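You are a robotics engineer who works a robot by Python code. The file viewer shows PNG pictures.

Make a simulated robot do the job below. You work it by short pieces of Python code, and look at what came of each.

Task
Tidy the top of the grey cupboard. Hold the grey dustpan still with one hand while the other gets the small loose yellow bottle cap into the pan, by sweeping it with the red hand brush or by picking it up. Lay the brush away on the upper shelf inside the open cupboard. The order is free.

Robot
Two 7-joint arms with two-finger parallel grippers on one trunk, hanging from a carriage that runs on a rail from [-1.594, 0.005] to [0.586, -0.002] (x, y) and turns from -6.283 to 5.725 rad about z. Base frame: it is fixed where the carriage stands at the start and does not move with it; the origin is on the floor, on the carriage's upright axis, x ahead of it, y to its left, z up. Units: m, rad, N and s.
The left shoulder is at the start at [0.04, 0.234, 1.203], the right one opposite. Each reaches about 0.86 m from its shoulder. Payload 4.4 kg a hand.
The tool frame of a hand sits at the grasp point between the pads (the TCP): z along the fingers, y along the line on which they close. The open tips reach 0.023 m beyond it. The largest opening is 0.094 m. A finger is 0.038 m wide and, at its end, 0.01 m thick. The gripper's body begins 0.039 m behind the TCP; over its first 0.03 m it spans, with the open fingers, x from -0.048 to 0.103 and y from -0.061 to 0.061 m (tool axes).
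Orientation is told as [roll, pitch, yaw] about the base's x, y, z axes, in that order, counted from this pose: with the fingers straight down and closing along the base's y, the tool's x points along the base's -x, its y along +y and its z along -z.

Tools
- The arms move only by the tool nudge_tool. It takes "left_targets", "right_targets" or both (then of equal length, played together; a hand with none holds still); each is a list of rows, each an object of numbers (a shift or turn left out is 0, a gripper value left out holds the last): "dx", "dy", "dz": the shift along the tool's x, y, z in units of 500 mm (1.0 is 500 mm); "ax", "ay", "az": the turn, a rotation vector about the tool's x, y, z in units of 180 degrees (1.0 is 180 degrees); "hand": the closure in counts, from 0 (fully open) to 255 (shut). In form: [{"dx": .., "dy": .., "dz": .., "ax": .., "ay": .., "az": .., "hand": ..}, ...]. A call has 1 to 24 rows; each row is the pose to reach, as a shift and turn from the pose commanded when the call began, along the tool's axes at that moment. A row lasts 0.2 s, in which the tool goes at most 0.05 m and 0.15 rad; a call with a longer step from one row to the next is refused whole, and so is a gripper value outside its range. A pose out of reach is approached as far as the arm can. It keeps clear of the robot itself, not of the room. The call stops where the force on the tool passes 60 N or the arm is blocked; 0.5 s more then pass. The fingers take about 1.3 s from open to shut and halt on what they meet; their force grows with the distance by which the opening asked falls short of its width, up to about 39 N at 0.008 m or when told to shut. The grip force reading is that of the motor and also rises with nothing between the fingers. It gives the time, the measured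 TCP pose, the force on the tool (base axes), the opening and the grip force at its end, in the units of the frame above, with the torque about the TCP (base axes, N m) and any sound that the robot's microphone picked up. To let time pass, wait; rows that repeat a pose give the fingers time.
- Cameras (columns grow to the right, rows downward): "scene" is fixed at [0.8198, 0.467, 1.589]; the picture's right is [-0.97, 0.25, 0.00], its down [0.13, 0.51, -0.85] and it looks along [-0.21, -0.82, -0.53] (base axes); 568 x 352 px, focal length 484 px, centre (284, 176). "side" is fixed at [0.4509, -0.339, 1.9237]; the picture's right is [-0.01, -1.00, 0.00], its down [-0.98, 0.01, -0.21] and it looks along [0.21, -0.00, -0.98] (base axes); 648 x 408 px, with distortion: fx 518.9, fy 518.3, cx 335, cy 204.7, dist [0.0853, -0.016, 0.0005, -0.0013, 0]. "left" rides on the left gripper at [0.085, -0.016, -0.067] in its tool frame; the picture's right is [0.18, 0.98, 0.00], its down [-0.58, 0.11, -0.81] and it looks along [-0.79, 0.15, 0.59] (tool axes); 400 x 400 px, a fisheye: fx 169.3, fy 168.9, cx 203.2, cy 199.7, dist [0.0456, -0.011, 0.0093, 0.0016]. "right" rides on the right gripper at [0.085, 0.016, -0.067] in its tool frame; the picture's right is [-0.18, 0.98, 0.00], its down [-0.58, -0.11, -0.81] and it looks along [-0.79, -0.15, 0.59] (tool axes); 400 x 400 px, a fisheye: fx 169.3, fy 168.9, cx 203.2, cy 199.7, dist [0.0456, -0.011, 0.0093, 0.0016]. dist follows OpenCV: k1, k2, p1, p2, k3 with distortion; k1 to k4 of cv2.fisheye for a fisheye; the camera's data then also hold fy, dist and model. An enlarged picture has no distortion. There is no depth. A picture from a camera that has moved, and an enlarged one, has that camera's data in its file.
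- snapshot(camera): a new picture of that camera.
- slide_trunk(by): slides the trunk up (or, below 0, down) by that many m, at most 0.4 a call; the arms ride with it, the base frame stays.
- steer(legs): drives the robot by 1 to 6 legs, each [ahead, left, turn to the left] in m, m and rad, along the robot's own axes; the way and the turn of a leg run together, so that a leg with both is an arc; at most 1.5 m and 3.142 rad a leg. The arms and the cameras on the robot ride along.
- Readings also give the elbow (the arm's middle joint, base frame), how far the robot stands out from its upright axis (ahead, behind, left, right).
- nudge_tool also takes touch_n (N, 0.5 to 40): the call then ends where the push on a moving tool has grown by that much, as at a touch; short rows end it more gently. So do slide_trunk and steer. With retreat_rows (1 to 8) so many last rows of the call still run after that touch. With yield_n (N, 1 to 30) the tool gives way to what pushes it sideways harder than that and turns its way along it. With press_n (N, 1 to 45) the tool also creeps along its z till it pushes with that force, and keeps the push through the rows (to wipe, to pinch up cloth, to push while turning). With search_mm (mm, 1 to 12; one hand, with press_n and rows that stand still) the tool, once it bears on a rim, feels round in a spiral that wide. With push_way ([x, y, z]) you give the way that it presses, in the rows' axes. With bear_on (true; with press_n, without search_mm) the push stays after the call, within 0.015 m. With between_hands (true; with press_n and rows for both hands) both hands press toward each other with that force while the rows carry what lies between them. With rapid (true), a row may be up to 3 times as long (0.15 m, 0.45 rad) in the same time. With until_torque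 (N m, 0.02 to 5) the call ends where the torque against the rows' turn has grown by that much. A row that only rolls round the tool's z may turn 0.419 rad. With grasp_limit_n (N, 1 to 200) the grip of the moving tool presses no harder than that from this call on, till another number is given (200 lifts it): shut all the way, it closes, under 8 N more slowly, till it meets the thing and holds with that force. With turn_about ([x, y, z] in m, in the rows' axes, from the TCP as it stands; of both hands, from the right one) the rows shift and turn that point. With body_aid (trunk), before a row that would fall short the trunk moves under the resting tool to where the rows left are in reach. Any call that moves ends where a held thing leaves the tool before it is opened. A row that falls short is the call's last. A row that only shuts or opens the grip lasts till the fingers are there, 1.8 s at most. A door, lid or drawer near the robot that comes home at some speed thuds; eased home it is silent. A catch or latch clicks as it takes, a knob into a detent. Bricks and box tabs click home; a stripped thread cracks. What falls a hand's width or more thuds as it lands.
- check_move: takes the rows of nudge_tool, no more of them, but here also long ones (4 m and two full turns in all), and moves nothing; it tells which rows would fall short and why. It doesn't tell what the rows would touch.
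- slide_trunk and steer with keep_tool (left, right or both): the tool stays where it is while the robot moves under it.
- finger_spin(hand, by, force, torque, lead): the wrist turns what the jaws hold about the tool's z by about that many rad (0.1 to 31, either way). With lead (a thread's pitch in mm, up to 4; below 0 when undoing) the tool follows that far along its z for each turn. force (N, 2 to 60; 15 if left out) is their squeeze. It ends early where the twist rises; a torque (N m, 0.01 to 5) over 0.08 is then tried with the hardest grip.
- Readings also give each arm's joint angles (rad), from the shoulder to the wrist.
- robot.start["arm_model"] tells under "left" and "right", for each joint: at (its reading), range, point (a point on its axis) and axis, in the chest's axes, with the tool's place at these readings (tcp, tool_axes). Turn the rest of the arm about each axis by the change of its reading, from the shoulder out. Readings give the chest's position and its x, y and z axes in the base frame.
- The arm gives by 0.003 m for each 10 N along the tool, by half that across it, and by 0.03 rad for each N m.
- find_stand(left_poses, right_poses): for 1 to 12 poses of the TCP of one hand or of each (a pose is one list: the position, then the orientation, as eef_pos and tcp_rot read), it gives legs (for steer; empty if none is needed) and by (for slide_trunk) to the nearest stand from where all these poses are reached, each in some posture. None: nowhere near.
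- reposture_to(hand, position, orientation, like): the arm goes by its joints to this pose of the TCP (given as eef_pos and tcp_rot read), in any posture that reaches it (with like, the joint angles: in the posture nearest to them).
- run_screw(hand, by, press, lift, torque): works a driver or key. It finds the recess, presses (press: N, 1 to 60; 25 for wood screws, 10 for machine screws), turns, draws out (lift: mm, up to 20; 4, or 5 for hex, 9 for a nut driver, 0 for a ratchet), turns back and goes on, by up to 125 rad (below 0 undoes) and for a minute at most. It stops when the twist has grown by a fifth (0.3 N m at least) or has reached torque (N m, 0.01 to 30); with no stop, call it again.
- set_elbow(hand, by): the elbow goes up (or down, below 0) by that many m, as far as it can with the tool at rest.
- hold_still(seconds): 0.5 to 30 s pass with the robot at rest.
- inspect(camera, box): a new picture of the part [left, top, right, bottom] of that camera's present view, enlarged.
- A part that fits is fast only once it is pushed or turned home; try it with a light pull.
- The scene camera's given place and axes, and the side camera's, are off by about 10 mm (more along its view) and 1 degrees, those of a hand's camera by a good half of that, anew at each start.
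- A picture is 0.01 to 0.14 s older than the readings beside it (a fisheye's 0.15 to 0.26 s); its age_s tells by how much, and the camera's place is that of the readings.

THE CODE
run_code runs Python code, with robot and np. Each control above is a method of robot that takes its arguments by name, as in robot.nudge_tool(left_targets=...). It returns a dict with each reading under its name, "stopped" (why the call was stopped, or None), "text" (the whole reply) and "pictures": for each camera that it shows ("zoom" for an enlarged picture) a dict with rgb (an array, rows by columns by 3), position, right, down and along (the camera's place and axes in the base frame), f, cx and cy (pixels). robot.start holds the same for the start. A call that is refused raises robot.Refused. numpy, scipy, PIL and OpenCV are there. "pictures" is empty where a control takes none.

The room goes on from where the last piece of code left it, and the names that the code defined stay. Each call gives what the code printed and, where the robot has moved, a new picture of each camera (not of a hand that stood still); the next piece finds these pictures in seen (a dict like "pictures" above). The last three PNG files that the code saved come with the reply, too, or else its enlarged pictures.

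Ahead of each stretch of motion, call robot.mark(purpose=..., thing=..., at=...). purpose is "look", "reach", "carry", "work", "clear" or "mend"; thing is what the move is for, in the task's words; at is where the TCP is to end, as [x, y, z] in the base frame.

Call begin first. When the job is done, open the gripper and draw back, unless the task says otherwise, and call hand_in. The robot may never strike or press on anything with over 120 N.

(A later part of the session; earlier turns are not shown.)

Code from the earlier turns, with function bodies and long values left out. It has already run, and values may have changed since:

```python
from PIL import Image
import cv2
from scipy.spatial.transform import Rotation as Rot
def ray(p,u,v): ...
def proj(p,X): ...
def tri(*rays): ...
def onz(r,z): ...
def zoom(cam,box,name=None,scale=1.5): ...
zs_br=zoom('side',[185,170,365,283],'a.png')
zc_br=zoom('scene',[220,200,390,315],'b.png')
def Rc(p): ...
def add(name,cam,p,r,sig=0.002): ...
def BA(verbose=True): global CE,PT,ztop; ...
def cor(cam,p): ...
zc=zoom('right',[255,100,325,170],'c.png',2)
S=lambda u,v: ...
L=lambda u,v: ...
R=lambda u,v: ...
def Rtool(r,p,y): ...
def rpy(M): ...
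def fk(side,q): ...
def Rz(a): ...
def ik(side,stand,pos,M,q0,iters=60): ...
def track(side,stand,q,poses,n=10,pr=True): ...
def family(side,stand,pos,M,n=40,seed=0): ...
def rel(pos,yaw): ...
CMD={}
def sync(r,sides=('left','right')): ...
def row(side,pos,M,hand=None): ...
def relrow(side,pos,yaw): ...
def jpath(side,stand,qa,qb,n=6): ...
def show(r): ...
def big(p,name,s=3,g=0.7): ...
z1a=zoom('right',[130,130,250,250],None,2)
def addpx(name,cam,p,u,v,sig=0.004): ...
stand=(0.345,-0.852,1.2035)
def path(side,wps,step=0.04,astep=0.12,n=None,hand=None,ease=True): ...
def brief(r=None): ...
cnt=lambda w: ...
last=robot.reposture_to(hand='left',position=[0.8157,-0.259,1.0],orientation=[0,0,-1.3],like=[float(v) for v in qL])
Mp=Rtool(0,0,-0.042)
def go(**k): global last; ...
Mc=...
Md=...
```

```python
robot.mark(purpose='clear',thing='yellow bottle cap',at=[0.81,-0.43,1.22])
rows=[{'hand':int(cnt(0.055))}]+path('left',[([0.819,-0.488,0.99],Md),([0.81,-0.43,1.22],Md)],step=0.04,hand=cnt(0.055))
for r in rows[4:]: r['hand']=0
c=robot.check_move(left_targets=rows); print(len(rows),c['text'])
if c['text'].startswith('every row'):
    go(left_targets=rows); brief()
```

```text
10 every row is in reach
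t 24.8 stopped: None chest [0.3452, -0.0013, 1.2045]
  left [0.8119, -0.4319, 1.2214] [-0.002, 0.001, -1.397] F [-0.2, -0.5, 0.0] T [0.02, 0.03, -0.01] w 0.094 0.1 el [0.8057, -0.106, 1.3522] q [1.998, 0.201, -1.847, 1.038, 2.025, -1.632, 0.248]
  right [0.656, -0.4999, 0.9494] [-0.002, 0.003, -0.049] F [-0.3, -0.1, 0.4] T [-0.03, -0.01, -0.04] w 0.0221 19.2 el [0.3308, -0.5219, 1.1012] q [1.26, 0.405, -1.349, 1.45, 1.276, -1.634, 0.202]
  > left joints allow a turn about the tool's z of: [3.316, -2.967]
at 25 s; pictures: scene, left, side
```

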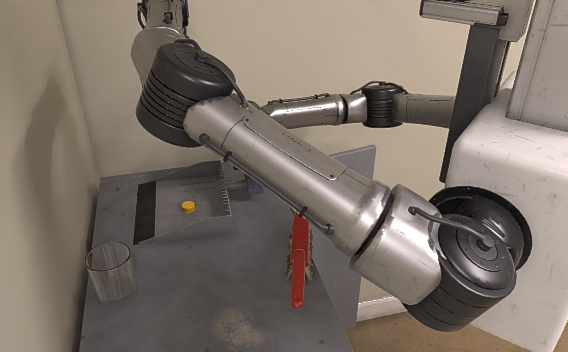

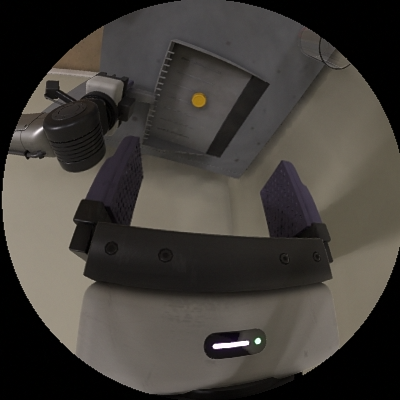

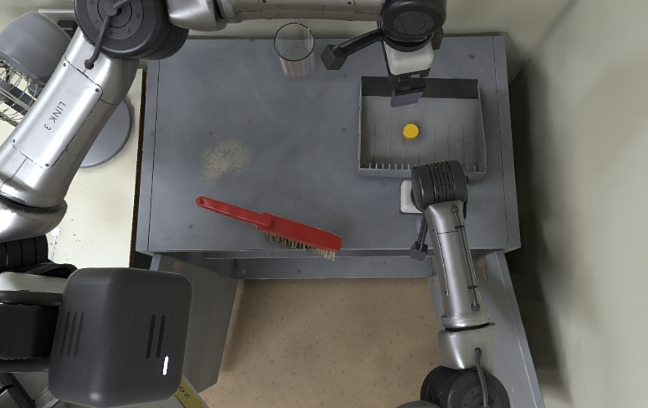

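```python
cb=cor('side',zs_br);cc=cor('scene',zc_br);c1=cor('right',z1a)
print('handle root top',tri(ray(cb,462,288),ray(cc,400,227),ray(c1,321,500)))
print('head end',onz(ray(cb,384,318),0.955),onz(ray(cb,413,231),0.955))
print('handle sides',onz(ray(cb,307,279),0.96),onz(ray(cb,328,212),0.96),onz(ray(cb,150,228),0.963),onz(ray(cb,168,168),0.963),'end',onz(ray(cb,56,163),0.967))
print('bristles',onz(ray(cc,336,369),0.9),onz(ray(cc,461,374),0.9))
yb=1.261; Mb=Rtool(0,0,yb); gb=np.array([0.640,-0.166,0.960])
rows=[{'hand':int(cnt(0.06))}]+path('right',[([0.655,-0.499,1.005],Mp),([0.652,-0.44,1.03],Rtool(0,0,0.18)),([gb[0],gb[1],1.018],Mb)],step=0.04,astep=0.13,hand=cnt(0.06))
c=robot.check_move(right_targets=rows); print(len(rows),c['text'])
print(robot.check_move(right_targets=rows+[row('right',gb,Mb)])['text'])
q=track('right',stand,last['right_joint angles'],[([0.652,-0.44,1.03],Rtool(0,0,0.18)),([gb[0],gb[1],1.018],Mb),(gb,Mb)])
```

```text
handle root top (array([ 0.6233, -0.217 ,  0.9666]), [0.0006, 0.0008, 0.001])
head end [ 0.6148 -0.1893  0.955 ] [ 0.6453 -0.1986  0.955 ]
handle sides [ 0.6278 -0.1632  0.96  ] [ 0.6513 -0.1698  0.96  ] [ 0.6456 -0.1091  0.963 ] [ 0.6667 -0.1145  0.963 ] end [ 0.6679 -0.0767  0.967 ]
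bristles [ 0.6536 -0.2095  0.9   ] [ 0.6024 -0.1934  0.9   ]
14 every row is in reach
every row is in reach
  right [ 0.65 -0.44  1.03] err 0.000/0.000 q [ 1.36  0.39 -1.31  1.64  1.38 -1.76  0.18] sh [ 0.19 -0.18  1.2 ] el [ 0.34 -0.52  1.14] wr [ 0.65 -0.44  1.19]
  right [ 0.64 -0.17  1.02] err 0.000/0.000 q [ 1.34 -0.02 -1.45  1.95  1.4  -1.77 -0.18] sh [ 0.19 -0.18  1.2 ] el [ 0.46 -0.43  1.12] wr [ 0.64 -0.17  1.18]
  right [ 0.64 -0.17  0.96] err 0.000/0.000 q [ 1.26  0.   -1.55  1.93  1.29 -1.7  -0.21] sh [ 0.19 -0.18  1.2 ] el [ 0.45 -0.43  1.09] wr [ 0.64 -0.17  1.12]
at 25 s; pictures: scene, side
```

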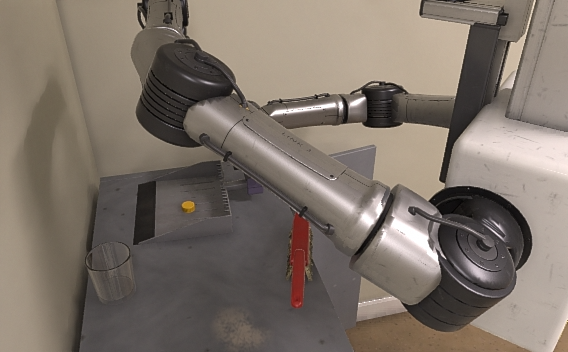

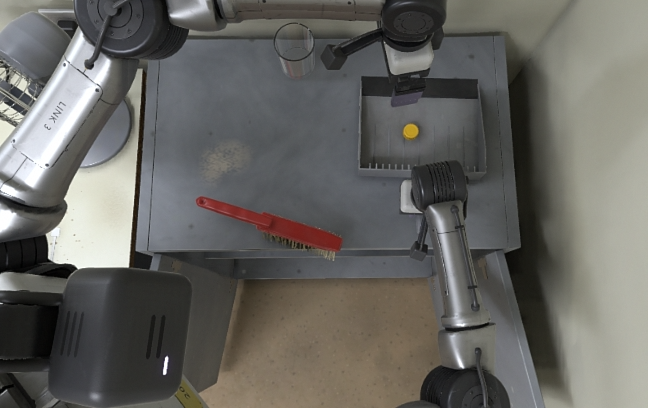

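```python
robot.mark(purpose='clear',thing='grey dustpan',at=[0.656,-0.5,0.949])
go(right_targets=rows[:1])
robot.mark(purpose='reach',thing='red hand brush',at=[0.640,-0.166,0.960])
go(right_targets=rows[1:]); brief()
```

```text
t 28.9 stopped: None chest [0.3458, -0.0018, 1.2048]
  left [0.8118, -0.432, 1.2213] [-0.002, 0.001, -1.397] F [0.5, -0.4, 0.2] T [0.01, -0.02, 0.0] w 0.094 0.0 el [0.8057, -0.106, 1.3522] q [1.997, 0.199, -1.847, 1.038, 2.023, -1.632, 0.248]
  right [0.643, -0.1641, 1.0179] [0.002, 0.007, 1.255] F [-0.7, -0.3, -0.4] T [0.01, 0.05, -0.01] w 0.0597 0.2 el [0.4705, -0.4366, 1.1356] q [1.379, -0.024, -1.485, 1.941, 1.426, -1.728, -0.162]
  > right joints allow a turn about the tool's z of: [3.142, -2.793]
at 29 s; pictures: scene, right, side
```

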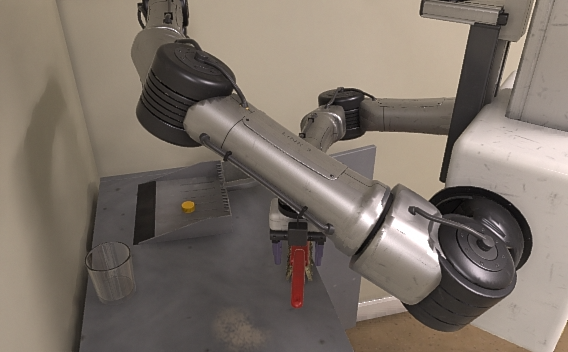

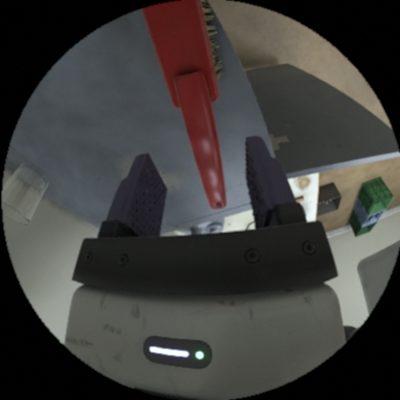

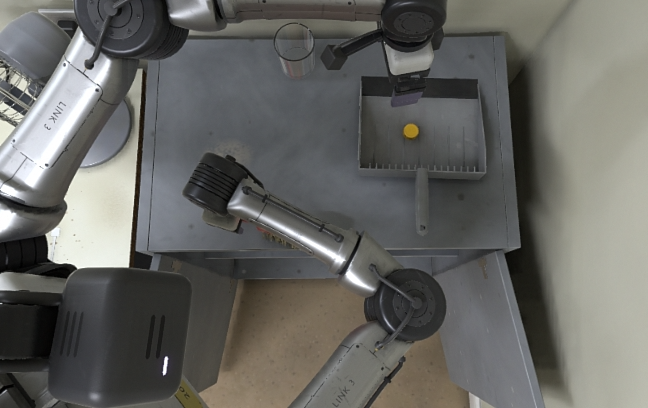

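```python
P4=dict(seen); c4=cor('right',P4['right'])
im=cv2.resize((255*(P4['right']['rgb']/255.)**0.7).astype(np.uint8),None,fx=3,fy=3,interpolation=cv2.INTER_CUBIC)
for X in [PT['br_hole'],[0.6233,-0.217,0.9666],[0.6278,-0.1632,0.96],[0.6513,-0.1698,0.96],[0.6456,-0.1091,0.963],[0.6667,-0.1145,0.963]]:
    u=(3*proj(c4,X)).round().astype(int); cv2.circle(im,tuple(int(a) for a in u),3,(0,255,0),-1)
Image.fromarray(im).save('a.png')
for uv in [(361,260),(375,250),(390,242),(358,270)]:
    o,d=ray(c4,*uv); n=Rz(-0.852)[:,0]; t=(0.094-(o-[0.345,0,0])@n)/(d@n); X=o+t*d
    print(uv,X.round(3),(Rz(0.852)@(X-[0.345,0,1.204])).round(3))
```

```text
(361, 260) [0.507 0.017 1.053] [ 0.094  0.133 -0.151]
(375, 250) [0.49  0.002 1.049] [ 0.094  0.11  -0.155]
(390, 242) [ 0.473 -0.013  1.049] [ 0.094  0.088 -0.155]
(358, 270) [0.513 0.022 1.064] [ 0.094  0.141 -0.14 ]
at 29 s; pictures: a.png
```

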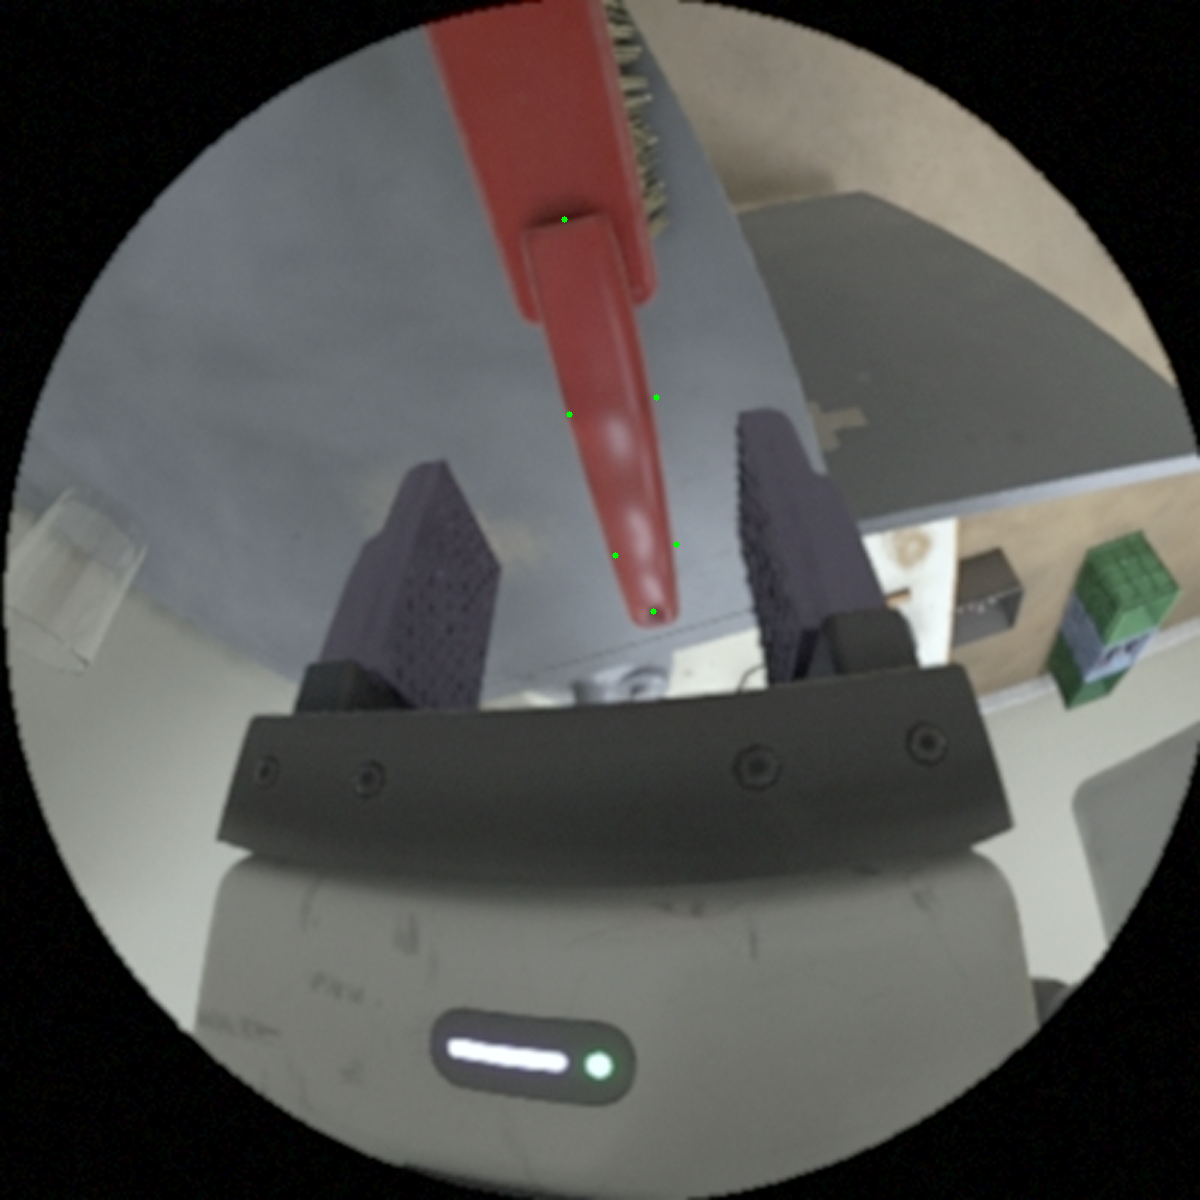

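```python
gb=np.array([0.6398,-0.1665,0.961])
go(right_targets=path('right',[(gb,Mb)],step=0.025)); brief()
lat=(np.array(last['right_eef_pos'])-[0.6402,-0.1665,0.96])@Mb[:,1]; print('lateral error',lat)
if last['stopped'] is None and abs(lat)<0.004:
    tgt=gb-Mb[:,1]*lat*(abs(lat)>0.001)
    go(right_targets=[row('right',tgt,Mb,cnt(0.045)),row('right',tgt,Mb,255)],grasp_limit_n=35); brief()
```

```text
t 30.2 stopped: None chest [0.3458, -0.0017, 1.2048]
  left [0.8119, -0.4319, 1.2213] [-0.002, 0.001, -1.397] F [-0.1, -0.3, -0.3] T [0.0, 0.02, -0.06] w 0.094 0.0 el [0.8057, -0.106, 1.3522] q [1.997, 0.201, -1.847, 1.038, 2.023, -1.632, 0.248]
  right [0.6424, -0.1647, 0.9605] [0.004, 0.005, 1.254] F [0.4, -0.4, -0.3] T [0.02, 0.04, 0.01] w 0.0597 0.1 el [0.4586, -0.4355, 1.1066] q [1.3, -0.007, -1.581, 1.916, 1.316, -1.658, -0.19]
  > right joints allow a turn about the tool's z of: [3.316, -2.793]
lateral error -0.0015465141037696373
t 31.8 stopped: None chest [0.3457, -0.0018, 1.2048]
  left [0.8118, -0.432, 1.2213] [-0.002, 0.001, -1.397] F [0.1, 0.0, 0.5] T [0.01, 0.0, -0.04] w 0.094 0.1 el [0.8057, -0.106, 1.3522] q [1.997, 0.201, -1.847, 1.038, 2.023, -1.632, 0.248]
  right [0.6409, -0.1656, 0.9604] [0.004, 0.005, 1.252] F [0.5, -0.5, 0.6] T [-0.02, -0.01, -0.01] w 0.022 34.3 el [0.4596, -0.4337, 1.1032] q [1.299, -0.005, -1.583, 1.922, 1.312, -1.658, -0.185]
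  > right joints allow a turn about the tool's z of: [3.316, -2.793]
at 32 s; pictures: scene, right, side
```

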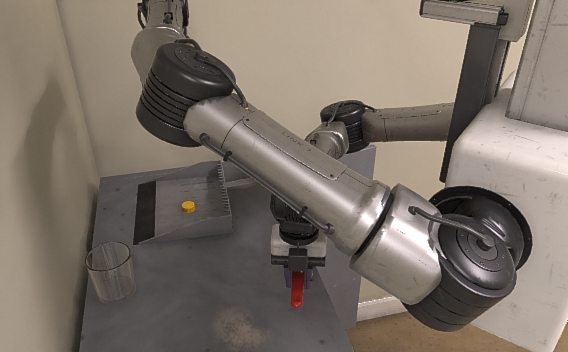

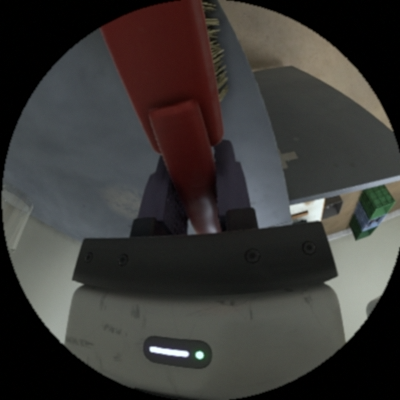

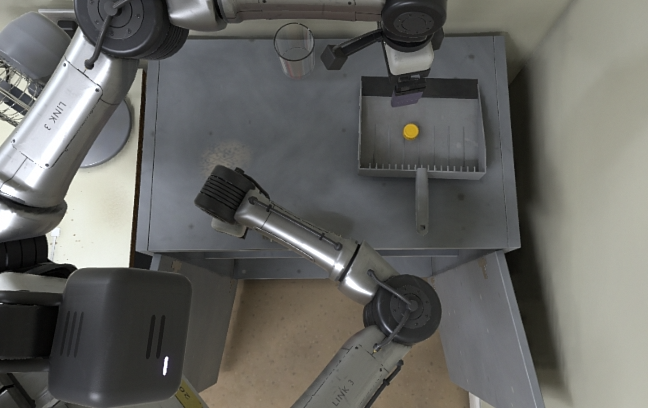

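```python
M1=Rtool(0,0,1.5); M2=Rtool(0,0,1.75)
wps=[([0.635,-0.168,0.995],Mb),([0.50,-0.27,0.995],Rtool(0,0,1.42)),([0.47,-0.30,0.94],M1),([0.47,-0.31,0.75],Rtool(0,0,1.68)),([0.475,-0.31,0.68],M2)]
rows=path('right',wps,step=0.038)
print(len(rows),robot.check_move(right_targets=rows)['text'])
print(robot.check_move(right_targets=rows+[row('right',[0.685,-0.31,0.67],M2),row('right',[0.685,-0.31,0.615],M2)])['text'])
q=track('right',stand,last['right_joint angles'],wps)
st2=(0.345,-0.852,1.104)
def edgeclear(el,wr):
    a=np.array([el[0],el[2]]);b=np.array([wr[0],wr[2]]);E=np.array([0.583,0.88])
    t=np.clip((E-a)@(b-a)/((b-a)@(b-a)),0,1); return np.linalg.norm(a+t*(b-a)-E)
for p in ([0.475,-0.31,0.58],[0.685,-0.31,0.57],[0.685,-0.31,0.53],[0.685,-0.31,0.585]):
    q=track('right',st2,q,[(p,M2)]); pts=ik('right',st2,p,M2,q)[2]; print('   edge',edgeclear(pts[3],pts[5]))
```

```text
16 every row is in reach
every row is in reach
  right [ 0.64 -0.17  1.  ] err 0.000/0.000 q [ 1.35  0.01 -1.52  1.96  1.38 -1.7  -0.17] sh [ 0.19 -0.18  1.2 ] el [ 0.46 -0.44  1.12] wr [ 0.63 -0.17  1.16]
  right [ 0.5  -0.27  1.  ] err 0.000/0.000 q [ 1.34  0.48 -1.52  2.38  1.39 -1.68 -0.38] sh [ 0.19 -0.18  1.2 ] el [ 0.31 -0.53  1.13] wr [ 0.5  -0.27  1.16]
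  right [ 0.47 -0.3   0.94] err 0.000/0.000 q [ 1.26  0.63 -1.62  2.4   1.23 -1.6  -0.58] sh [ 0.19 -0.18  1.2 ] el [ 0.25 -0.54  1.1 ] wr [ 0.47 -0.3   1.1 ]
  right [ 0.47 -0.31  0.75] err 0.000/0.000 q [ 1.    0.59 -1.86  2.05  0.84 -1.3  -0.9 ] sh [ 0.19 -0.18  1.2 ] el [ 0.23 -0.51  1.02] wr [ 0.47 -0.31  0.91]
  right [ 0.48 -0.31  0.68] err 0.000/0.000 q [ 0.92  0.53 -1.91  1.84  0.78 -1.17 -1.01] sh [ 0.19 -0.18  1.2 ] el [ 0.24 -0.49  0.99] wr [ 0.47 -0.31  0.84]
  right [ 0.48 -0.31  0.58] err 0.000/0.000 q [ 0.92  0.53 -1.91  1.84  0.78 -1.17 -1.01] sh [ 0.19 -0.18  1.1 ] el [ 0.25 -0.49  0.89] wr [ 0.47 -0.31  0.74]
   edge 0.17515602337531377
  right [ 0.68 -0.31  0.57] err 0.000/0.000 q [ 0.96  0.03 -1.78  1.11  1.08 -1.13 -1.34] sh [ 0.19 -0.18  1.1 ] el [ 0.41 -0.4   0.88] wr [ 0.68 -0.31  0.73]
   edge 0.08066891301679285
  right [ 0.68 -0.31  0.53] err 0.000/0.000 q [ 0.9  -0.03 -1.79  0.94  1.08 -1.06 -1.42] sh [ 0.19 -0.18  1.1 ] el [ 0.42 -0.37  0.87] wr [ 0.68 -0.31  0.69]
   edge 0.10312099325910816
  right [ 0.68 -0.31  0.58] err 0.000/0.000 q [ 0.98  0.05 -1.78  1.17  1.08 -1.16 -1.32] sh [ 0.19 -0.18  1.1 ] el [ 0.41 -0.41  0.89] wr [ 0.68 -0.31  0.75]
   edge 0.07135067541967058
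at 32 s; pictures: scene, side
```

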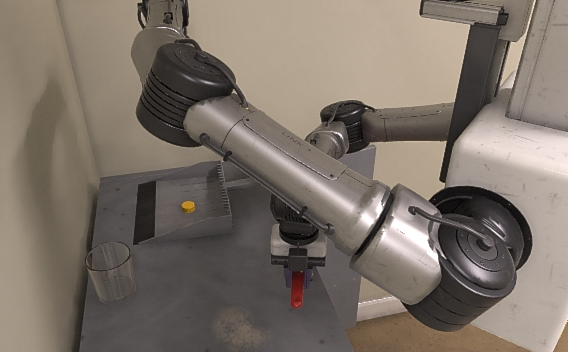

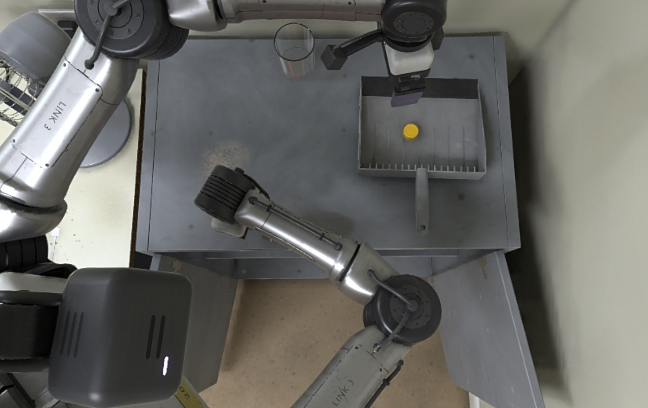

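```python
robot.mark(purpose='carry',thing='red hand brush',at=[0.69,-0.31,0.53])
go(right_targets=rows); brief()
```

```text
t 35.5 stopped: None chest [0.3457, -0.0017, 1.2044]
  left [0.8117, -0.4319, 1.2213] [-0.002, 0.001, -1.397] F [0.2, 0.1, 0.2] T [0.0, 0.02, -0.02] w 0.094 0.2 el [0.8057, -0.106, 1.3522] q [1.998, 0.199, -1.847, 1.038, 2.025, -1.634, 0.248]
  right [0.4757, -0.3088, 0.6825] [0.001, -0.001, 1.744] F [0.2, 0.4, -1.9] T [0.19, 0.02, 0.02] w 0.022 34.6 el [0.2462, -0.4882, 0.9902] q [0.922, 0.522, -1.916, 1.85, 0.78, -1.175, -0.995]
  > right joints allow a turn about the tool's z of: [5.411, -2.443]
at 35 s; pictures: scene, right, side
```

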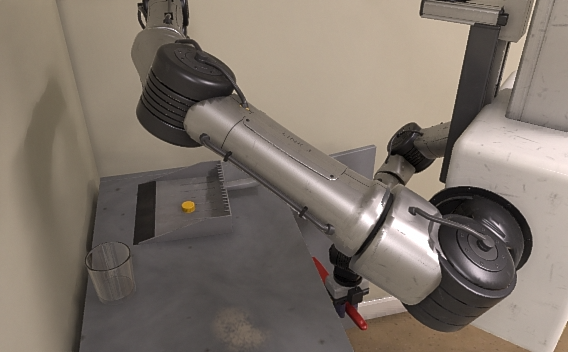

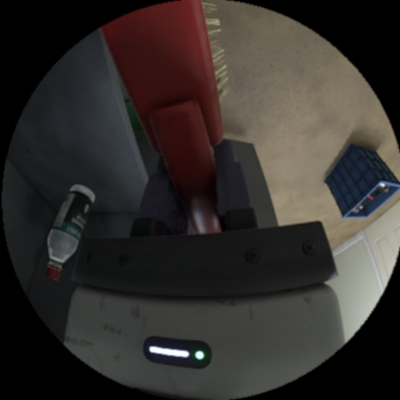

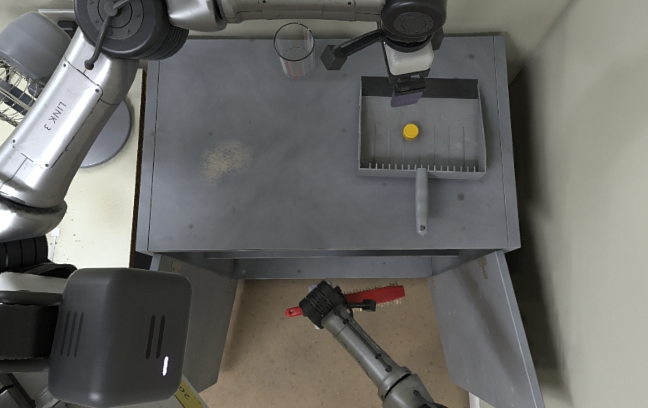

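```python
P5=dict(seen); c5=cor('right',P5['right'])
im=cv2.resize((255*(P5['right']['rgb']/255.)**0.6).astype(np.uint8),None,fx=3,fy=3,interpolation=cv2.INTER_CUBIC)
for y in np.linspace(-0.45,0.0,10):
    for z,col in ((0.47,(0,255,0)),(0.49,(255,255,0))):
        u=(3*proj(c5,[0.616,y,z])).round().astype(int); cv2.circle(im,tuple(int(a) for a in u),2,col,-1)
Image.fromarray(im[:900,:700]).save('a.png')
z5=zoom('side',[190,235,330,323],'b.png')
```

```text
at 35 s; pictures: a.png, b.png
```

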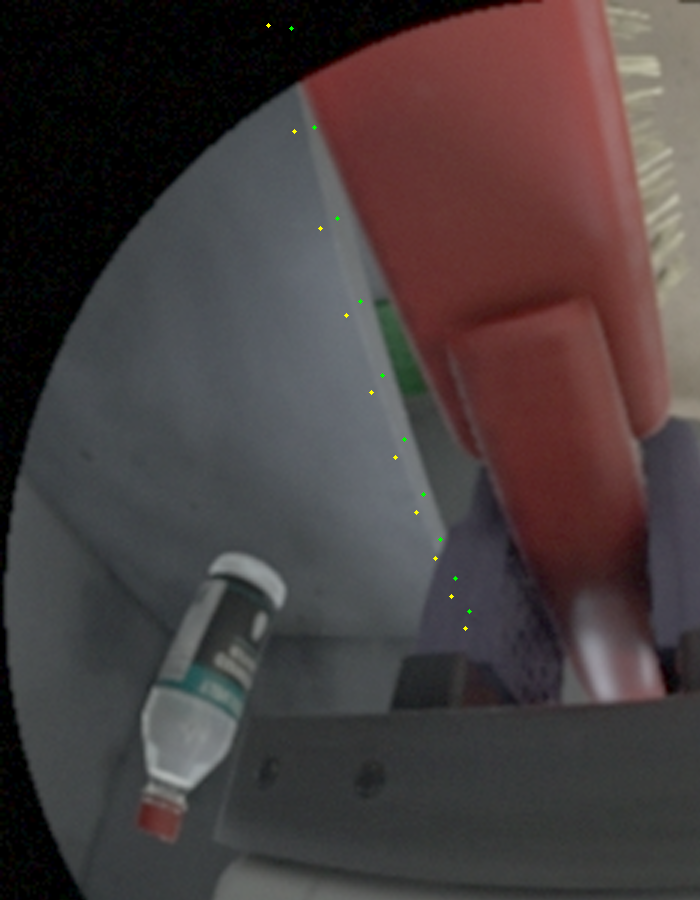

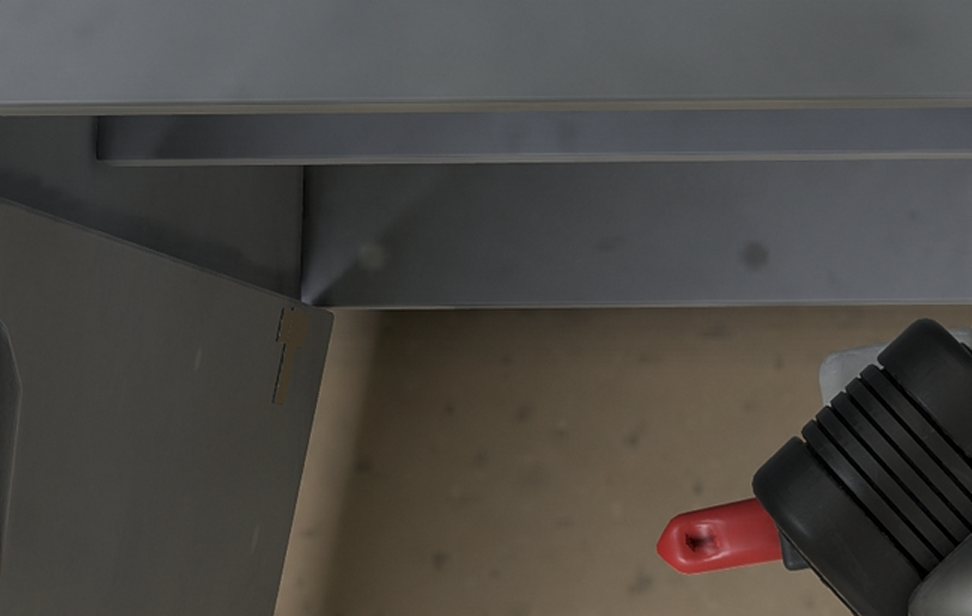

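```python
for uv in [(308,128),(329,222),(352,308),(375,385)]:
    o,d=ray(c5,uv[0]/3,uv[1]/3); print((o+d*(0.616-o[0])/d[0]).round(3))
print(onz(ray(cor('side',z5),900,153),0.48))
last=robot.slide_trunk(by=-0.10); sync(last); brief()
if last['stopped'] is None:
    last=robot.set_elbow(hand='right',by=-0.08); sync(last); brief()
st2=(0.3457,-0.852,last['chest position'][2]); q=last['right_joint angles']
for p in ([0.69,-0.31,0.567],[0.69,-0.31,0.54],[0.69,-0.31,0.588]):
    q=track('right',st2,q,[(p,M2)]); pts=ik('right',st2,p,M2,q)[2]; print('   edge',edgeclear(pts[3],pts[5]))
```

```text
[ 0.616 -0.4    0.476]
[ 0.616 -0.35   0.479]
[ 0.616 -0.3    0.481]
[ 0.616 -0.251  0.483]
[ 0.6153 -0.291   0.48  ]
t 37.3 stopped: None chest [0.3465, -0.0024, 1.1036]
  left [0.8117, -0.4296, 1.1238] [-0.002, 0.001, -1.397] F [0.4, -0.8, 0.2] T [0.05, -0.05, -0.01] w 0.094 0.0 el [0.8066, -0.1052, 1.2512] q [2.007, 0.199, -1.861, 1.04, 2.039, -1.627, 0.246]
  right [0.4777, -0.3087, 0.5814] [0.002, 0.0, 1.741] F [0.4, 0.1, -3.4] T [0.24, 0.05, 0.0] w 0.022 35.1 el [0.2475, -0.49, 0.8951] q [0.929, 0.522, -1.925, 1.852, 0.784, -1.171, -0.99]
t 38.7 stopped: None chest [0.3465, -0.0024, 1.1038]
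  left [0.8102, -0.4302, 1.1222] [-0.002, 0.001, -1.397] F [0.1, -0.2, 0.5] T [-0.02, 0.02, -0.02] w 0.094 0.0 el [0.8066, -0.1052, 1.2512] q [2.005, 0.199, -1.861, 1.04, 2.037, -1.625, 0.246]
  right [0.4776, -0.3084, 0.5809] [0.002, 0.0, 1.741] F [1.2, 0.2, -1.9] T [0.23, 0.03, -0.02] w 0.022 35.0 el [0.1815, -0.4278, 0.8179] q [0.524, 0.553, -1.4, 1.85, 0.616, -1.428, -1.304]
  right [ 0.69 -0.31  0.57] err 0.000/0.000 q [ 0.72  0.01 -1.35  1.08  0.73 -1.34 -1.53] sh [ 0.2  -0.18  1.1 ] el [ 0.38 -0.36  0.83] wr [ 0.69 -0.31  0.73]
   edge 0.11122484030036832
  right [ 0.69 -0.31  0.54] err 0.000/0.000 q [ 0.71 -0.02 -1.36  0.97  0.72 -1.26 -1.57] sh [ 0.2  -0.18  1.1 ] el [ 0.39 -0.34  0.82] wr [ 0.69 -0.31  0.7 ]
   edge 0.12504224331646444
  right [ 0.69 -0.31  0.59] err 0.000/0.000 q [ 0.74  0.04 -1.34  1.16  0.74 -1.39 -1.5 ] sh [ 0.2  -0.18  1.1 ] el [ 0.38 -0.37  0.83] wr [ 0.69 -0.31  0.75]
   edge 0.09877211979780683
at 39 s; pictures: scene, right, left, side
```

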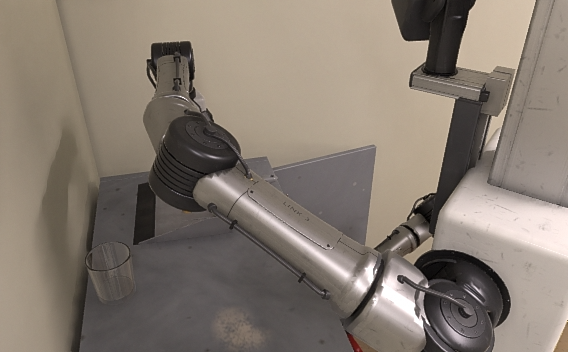

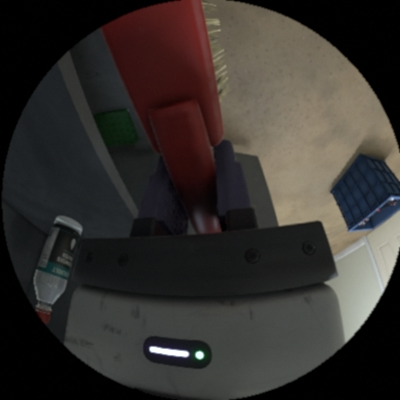

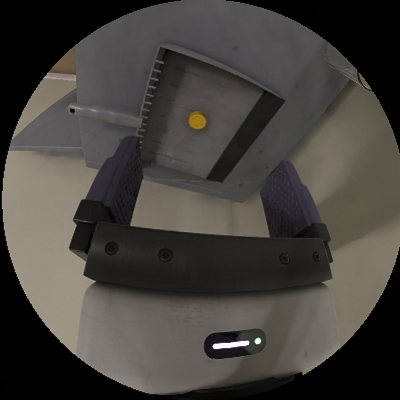

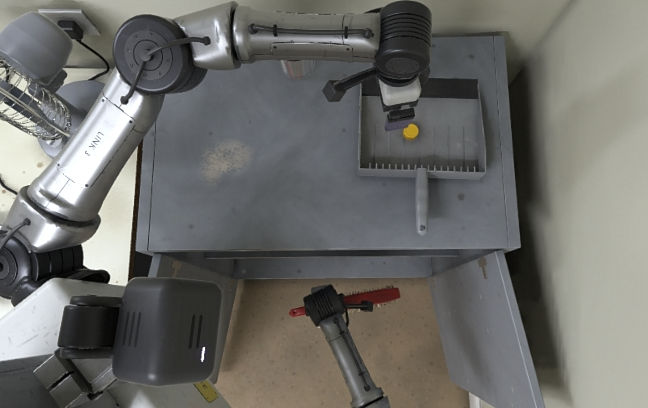

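```python
c6=cor('right',seen['right'])
for uv in [(57,62),(78,120),(110,183)]:
    o,d=ray(c6,*uv); print((o+d*(0.616-o[0])/d[0]).round(3))
rows=path('right',[([0.675,-0.31,0.578],M2),([0.70,-0.31,0.556],M2)],step=0.03)
c=robot.check_move(right_targets=rows+[row('right',[0.70,-0.31,0.53],M2)]); print(len(rows),c['text'])
if c['text'].startswith('every row'):
    robot.mark(purpose='carry',thing='red hand brush',at=[0.70,-0.31,0.541])
    go(right_targets=rows); brief()
    if last['stopped'] is None and np.linalg.norm(last['right_force'])<5:
        go(right_targets=[row('right',[0.70,-0.31,z],M2) for z in np.arange(0.552,0.527,-0.003)],touch_n=3); brief()
```

```text
[ 0.616 -0.392  0.481]
[ 0.616 -0.324  0.486]
[ 0.616 -0.219  0.488]
9 every row is in reach
t 41.0 stopped: None chest [0.3463, -0.0022, 1.1038]
  left [0.8099, -0.4301, 1.122] [-0.002, 0.001, -1.397] F [0.4, 0.4, 0.0] T [-0.04, 0.0, 0.03] w 0.094 0.0 el [0.8066, -0.1052, 1.2512] q [2.005, 0.199, -1.861, 1.04, 2.037, -1.625, 0.246]
  right [0.6994, -0.3098, 0.557] [0.002, 0.002, 1.75] F [0.2, -0.1, -2.9] T [0.18, 0.03, 0.02] w 0.022 34.7 el [0.395, -0.3451, 0.8303] q [0.726, -0.03, -1.353, 0.995, 0.73, -1.3, -1.555]
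  > right joints allow a turn about the tool's z of: [2.967, -1.571]
t 42.8 stopped: stopped in row 7 (right hand): the force on the tool changed by as much as was asked; the commanded pose now lies on the row's line, as far along as the tool got chest [0.3464, -0.0021, 1.1038]
  left [0.81, -0.43, 1.1219] [-0.002, 0.001, -1.397] F [0.3, -0.5, 0.8] T [0.03, -0.02, -0.02] w 0.094 0.0 el [0.8066, -0.1052, 1.2512] q [2.005, 0.199, -1.861, 1.042, 2.037, -1.625, 0.246]
  right [0.6987, -0.3085, 0.543] [0.002, 0.004, 1.75] F [-1.5, -0.3, -0.9] T [0.1, 0.05, -0.01] w 0.022 35.1 el [0.3956, -0.3399, 0.8299] q [0.714, -0.051, -1.356, 0.934, 0.723, -1.26, -1.574]
  > right joints allow a turn about the tool's z of: [2.967, -1.571]
  > stopped in row 7 (right hand): the force on the tool changed by as much as was asked; the commanded pose now lies on the row's line, as far along as the tool got
at 43 s; pictures: scene, right, side
```

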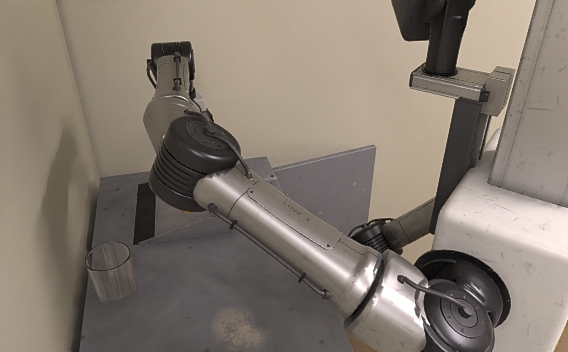

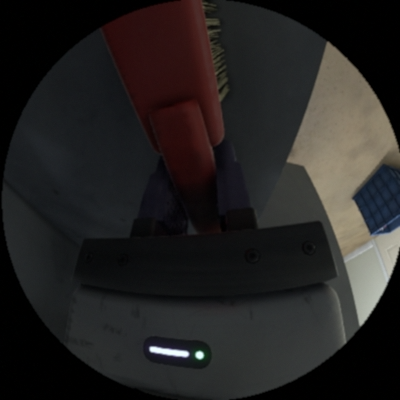

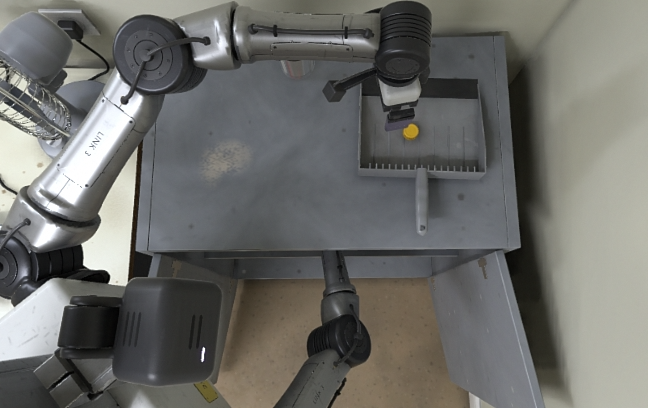

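```python
rows=[{'hand':int(cnt(0.06))}]+path('right',[([0.698,-0.309,0.602],M2),([0.64,-0.312,0.612],Rtool(0,0,1.6)),([0.47,-0.34,0.66],Rtool(0,0,0.3))],step=0.028,astep=0.13,hand=cnt(0.06))
for r in rows[6:]: r['hand']=0
c=robot.check_move(right_targets=rows); print(len(rows),c['text'])
q=track('right',st2,last['right_joint angles'],[([0.698,-0.309,0.602],M2)]); pts=ik('right',st2,[0.698,-0.309,0.602],M2,q)[2]; ec=edgeclear(pts[3],pts[5]); print(ec)
if c['text'].startswith('every row') and ec>0.08:
    robot.mark(purpose='clear',thing='red hand brush',at=[0.47,-0.34,0.66])
    go(right_targets=rows); brief()
```

```text
17 every row is in reach
  right [ 0.7  -0.31  0.6 ] err 0.000/0.000 q [ 0.76  0.02 -1.33  1.17  0.75 -1.42 -1.5 ] sh [ 0.2  -0.18  1.1 ] el [ 0.38 -0.37  0.84] wr [ 0.7  -0.31  0.76]
0.08724094329206046
t 47.3 stopped: None chest [0.3464, -0.0022, 1.1038]
  left [0.8101, -0.4301, 1.122] [-0.002, 0.001, -1.397] F [0.2, 0.7, 0.7] T [0.03, 0.01, 0.02] w 0.094 0.0 el [0.8066, -0.1052, 1.2512] q [2.005, 0.199, -1.861, 1.042, 2.037, -1.625, 0.246]
  right [0.4693, -0.3417, 0.6593] [-0.001, -0.004, 0.303] F [0.2, 0.6, 0.3] T [-0.01, -0.01, 0.01] w 0.0939 0.0 el [0.1429, -0.382, 0.7871] q [0.29, 0.524, -0.92, 2.032, 0.555, -1.751, -0.133]
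  > right joints allow a turn about the tool's z of: [2.967, -3.84]
at 47 s; pictures: scene, right, side
```

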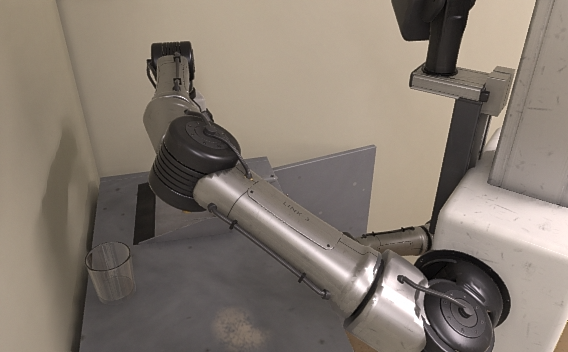

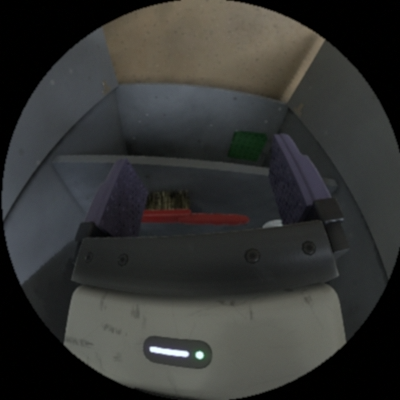

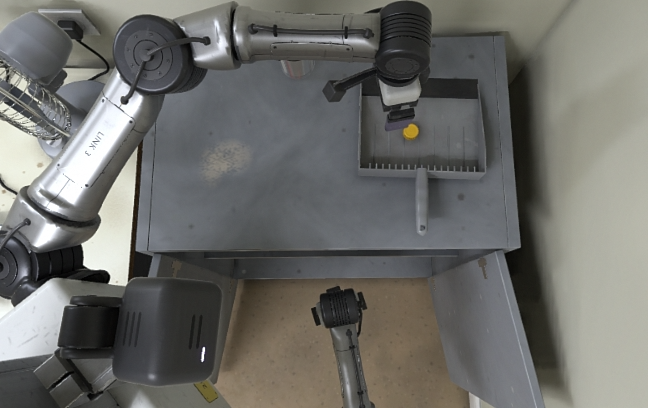

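```python
z7=zoom('right',[110,120,300,260],None,2); big(z7,'a.png',1,0.6)
z8=zoom('side',[270,50,550,241],'b.png')
c7=cor('right',seen['right'])
print('bristle foot',onz(ray(c7,188,193),0.482),onz(ray(c7,150,192),0.482),'handle end',onz(ray(c7,250,219),0.549),'shelf edge',onz(ray(c7,200,168),0.482),'bottle',onz(ray(c7,276,221),0.482),onz(ray(cor('right',zc),335,428),0.482))
```

```text
bristle foot [ 0.6935 -0.3512  0.482 ] [ 0.6995 -0.4393  0.482 ] handle end [ 0.6806 -0.2198  0.549 ] shelf edge [ 0.614  -0.3318  0.482 ] bottle [ 0.7988 -0.0794  0.482 ] [ 0.7861 -0.068   0.482 ]
at 47 s; pictures: a.png, b.png
```

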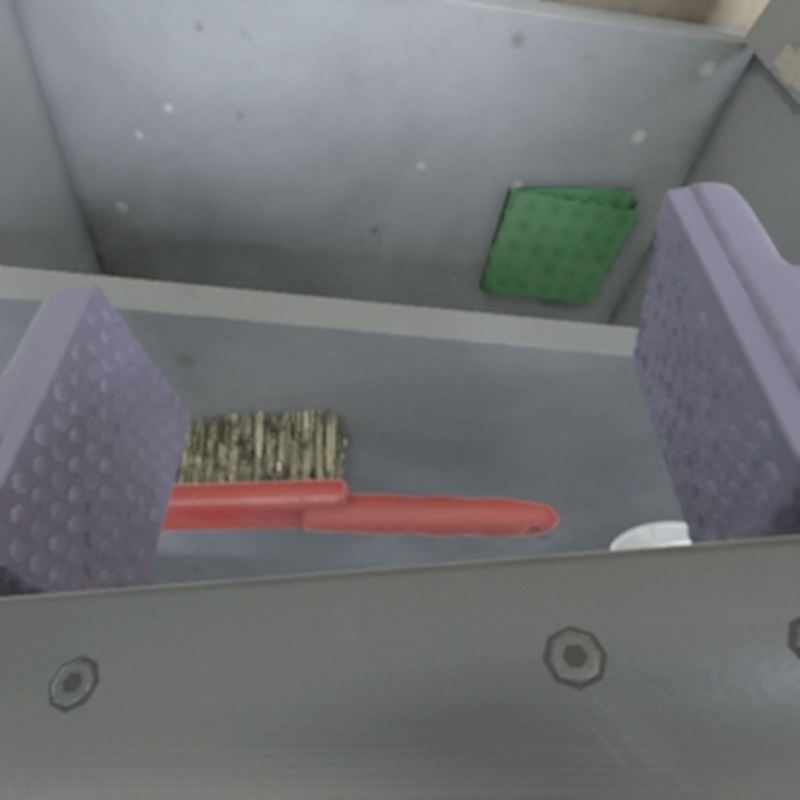

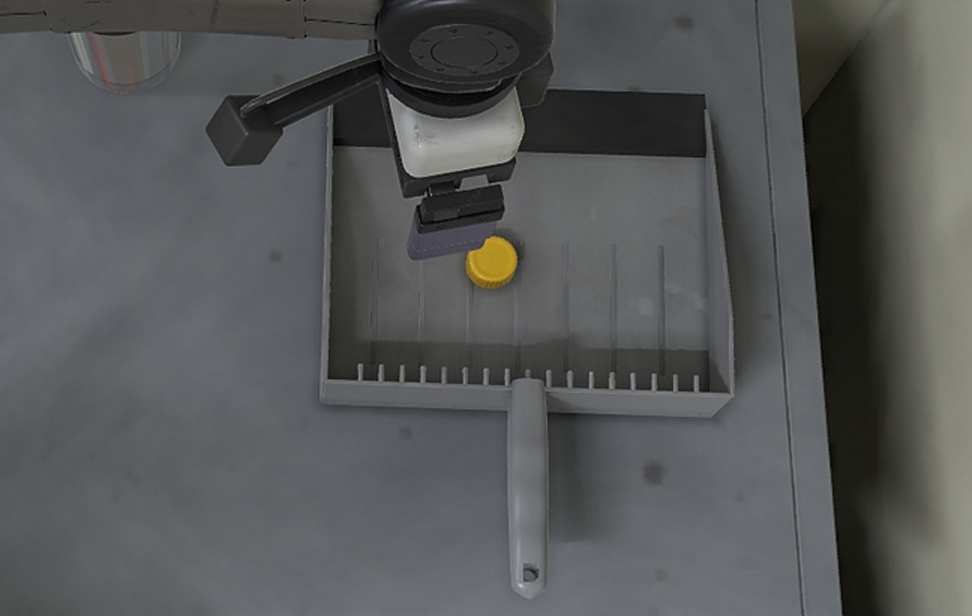

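Request:
hand_in()

```text
Handed in.
```

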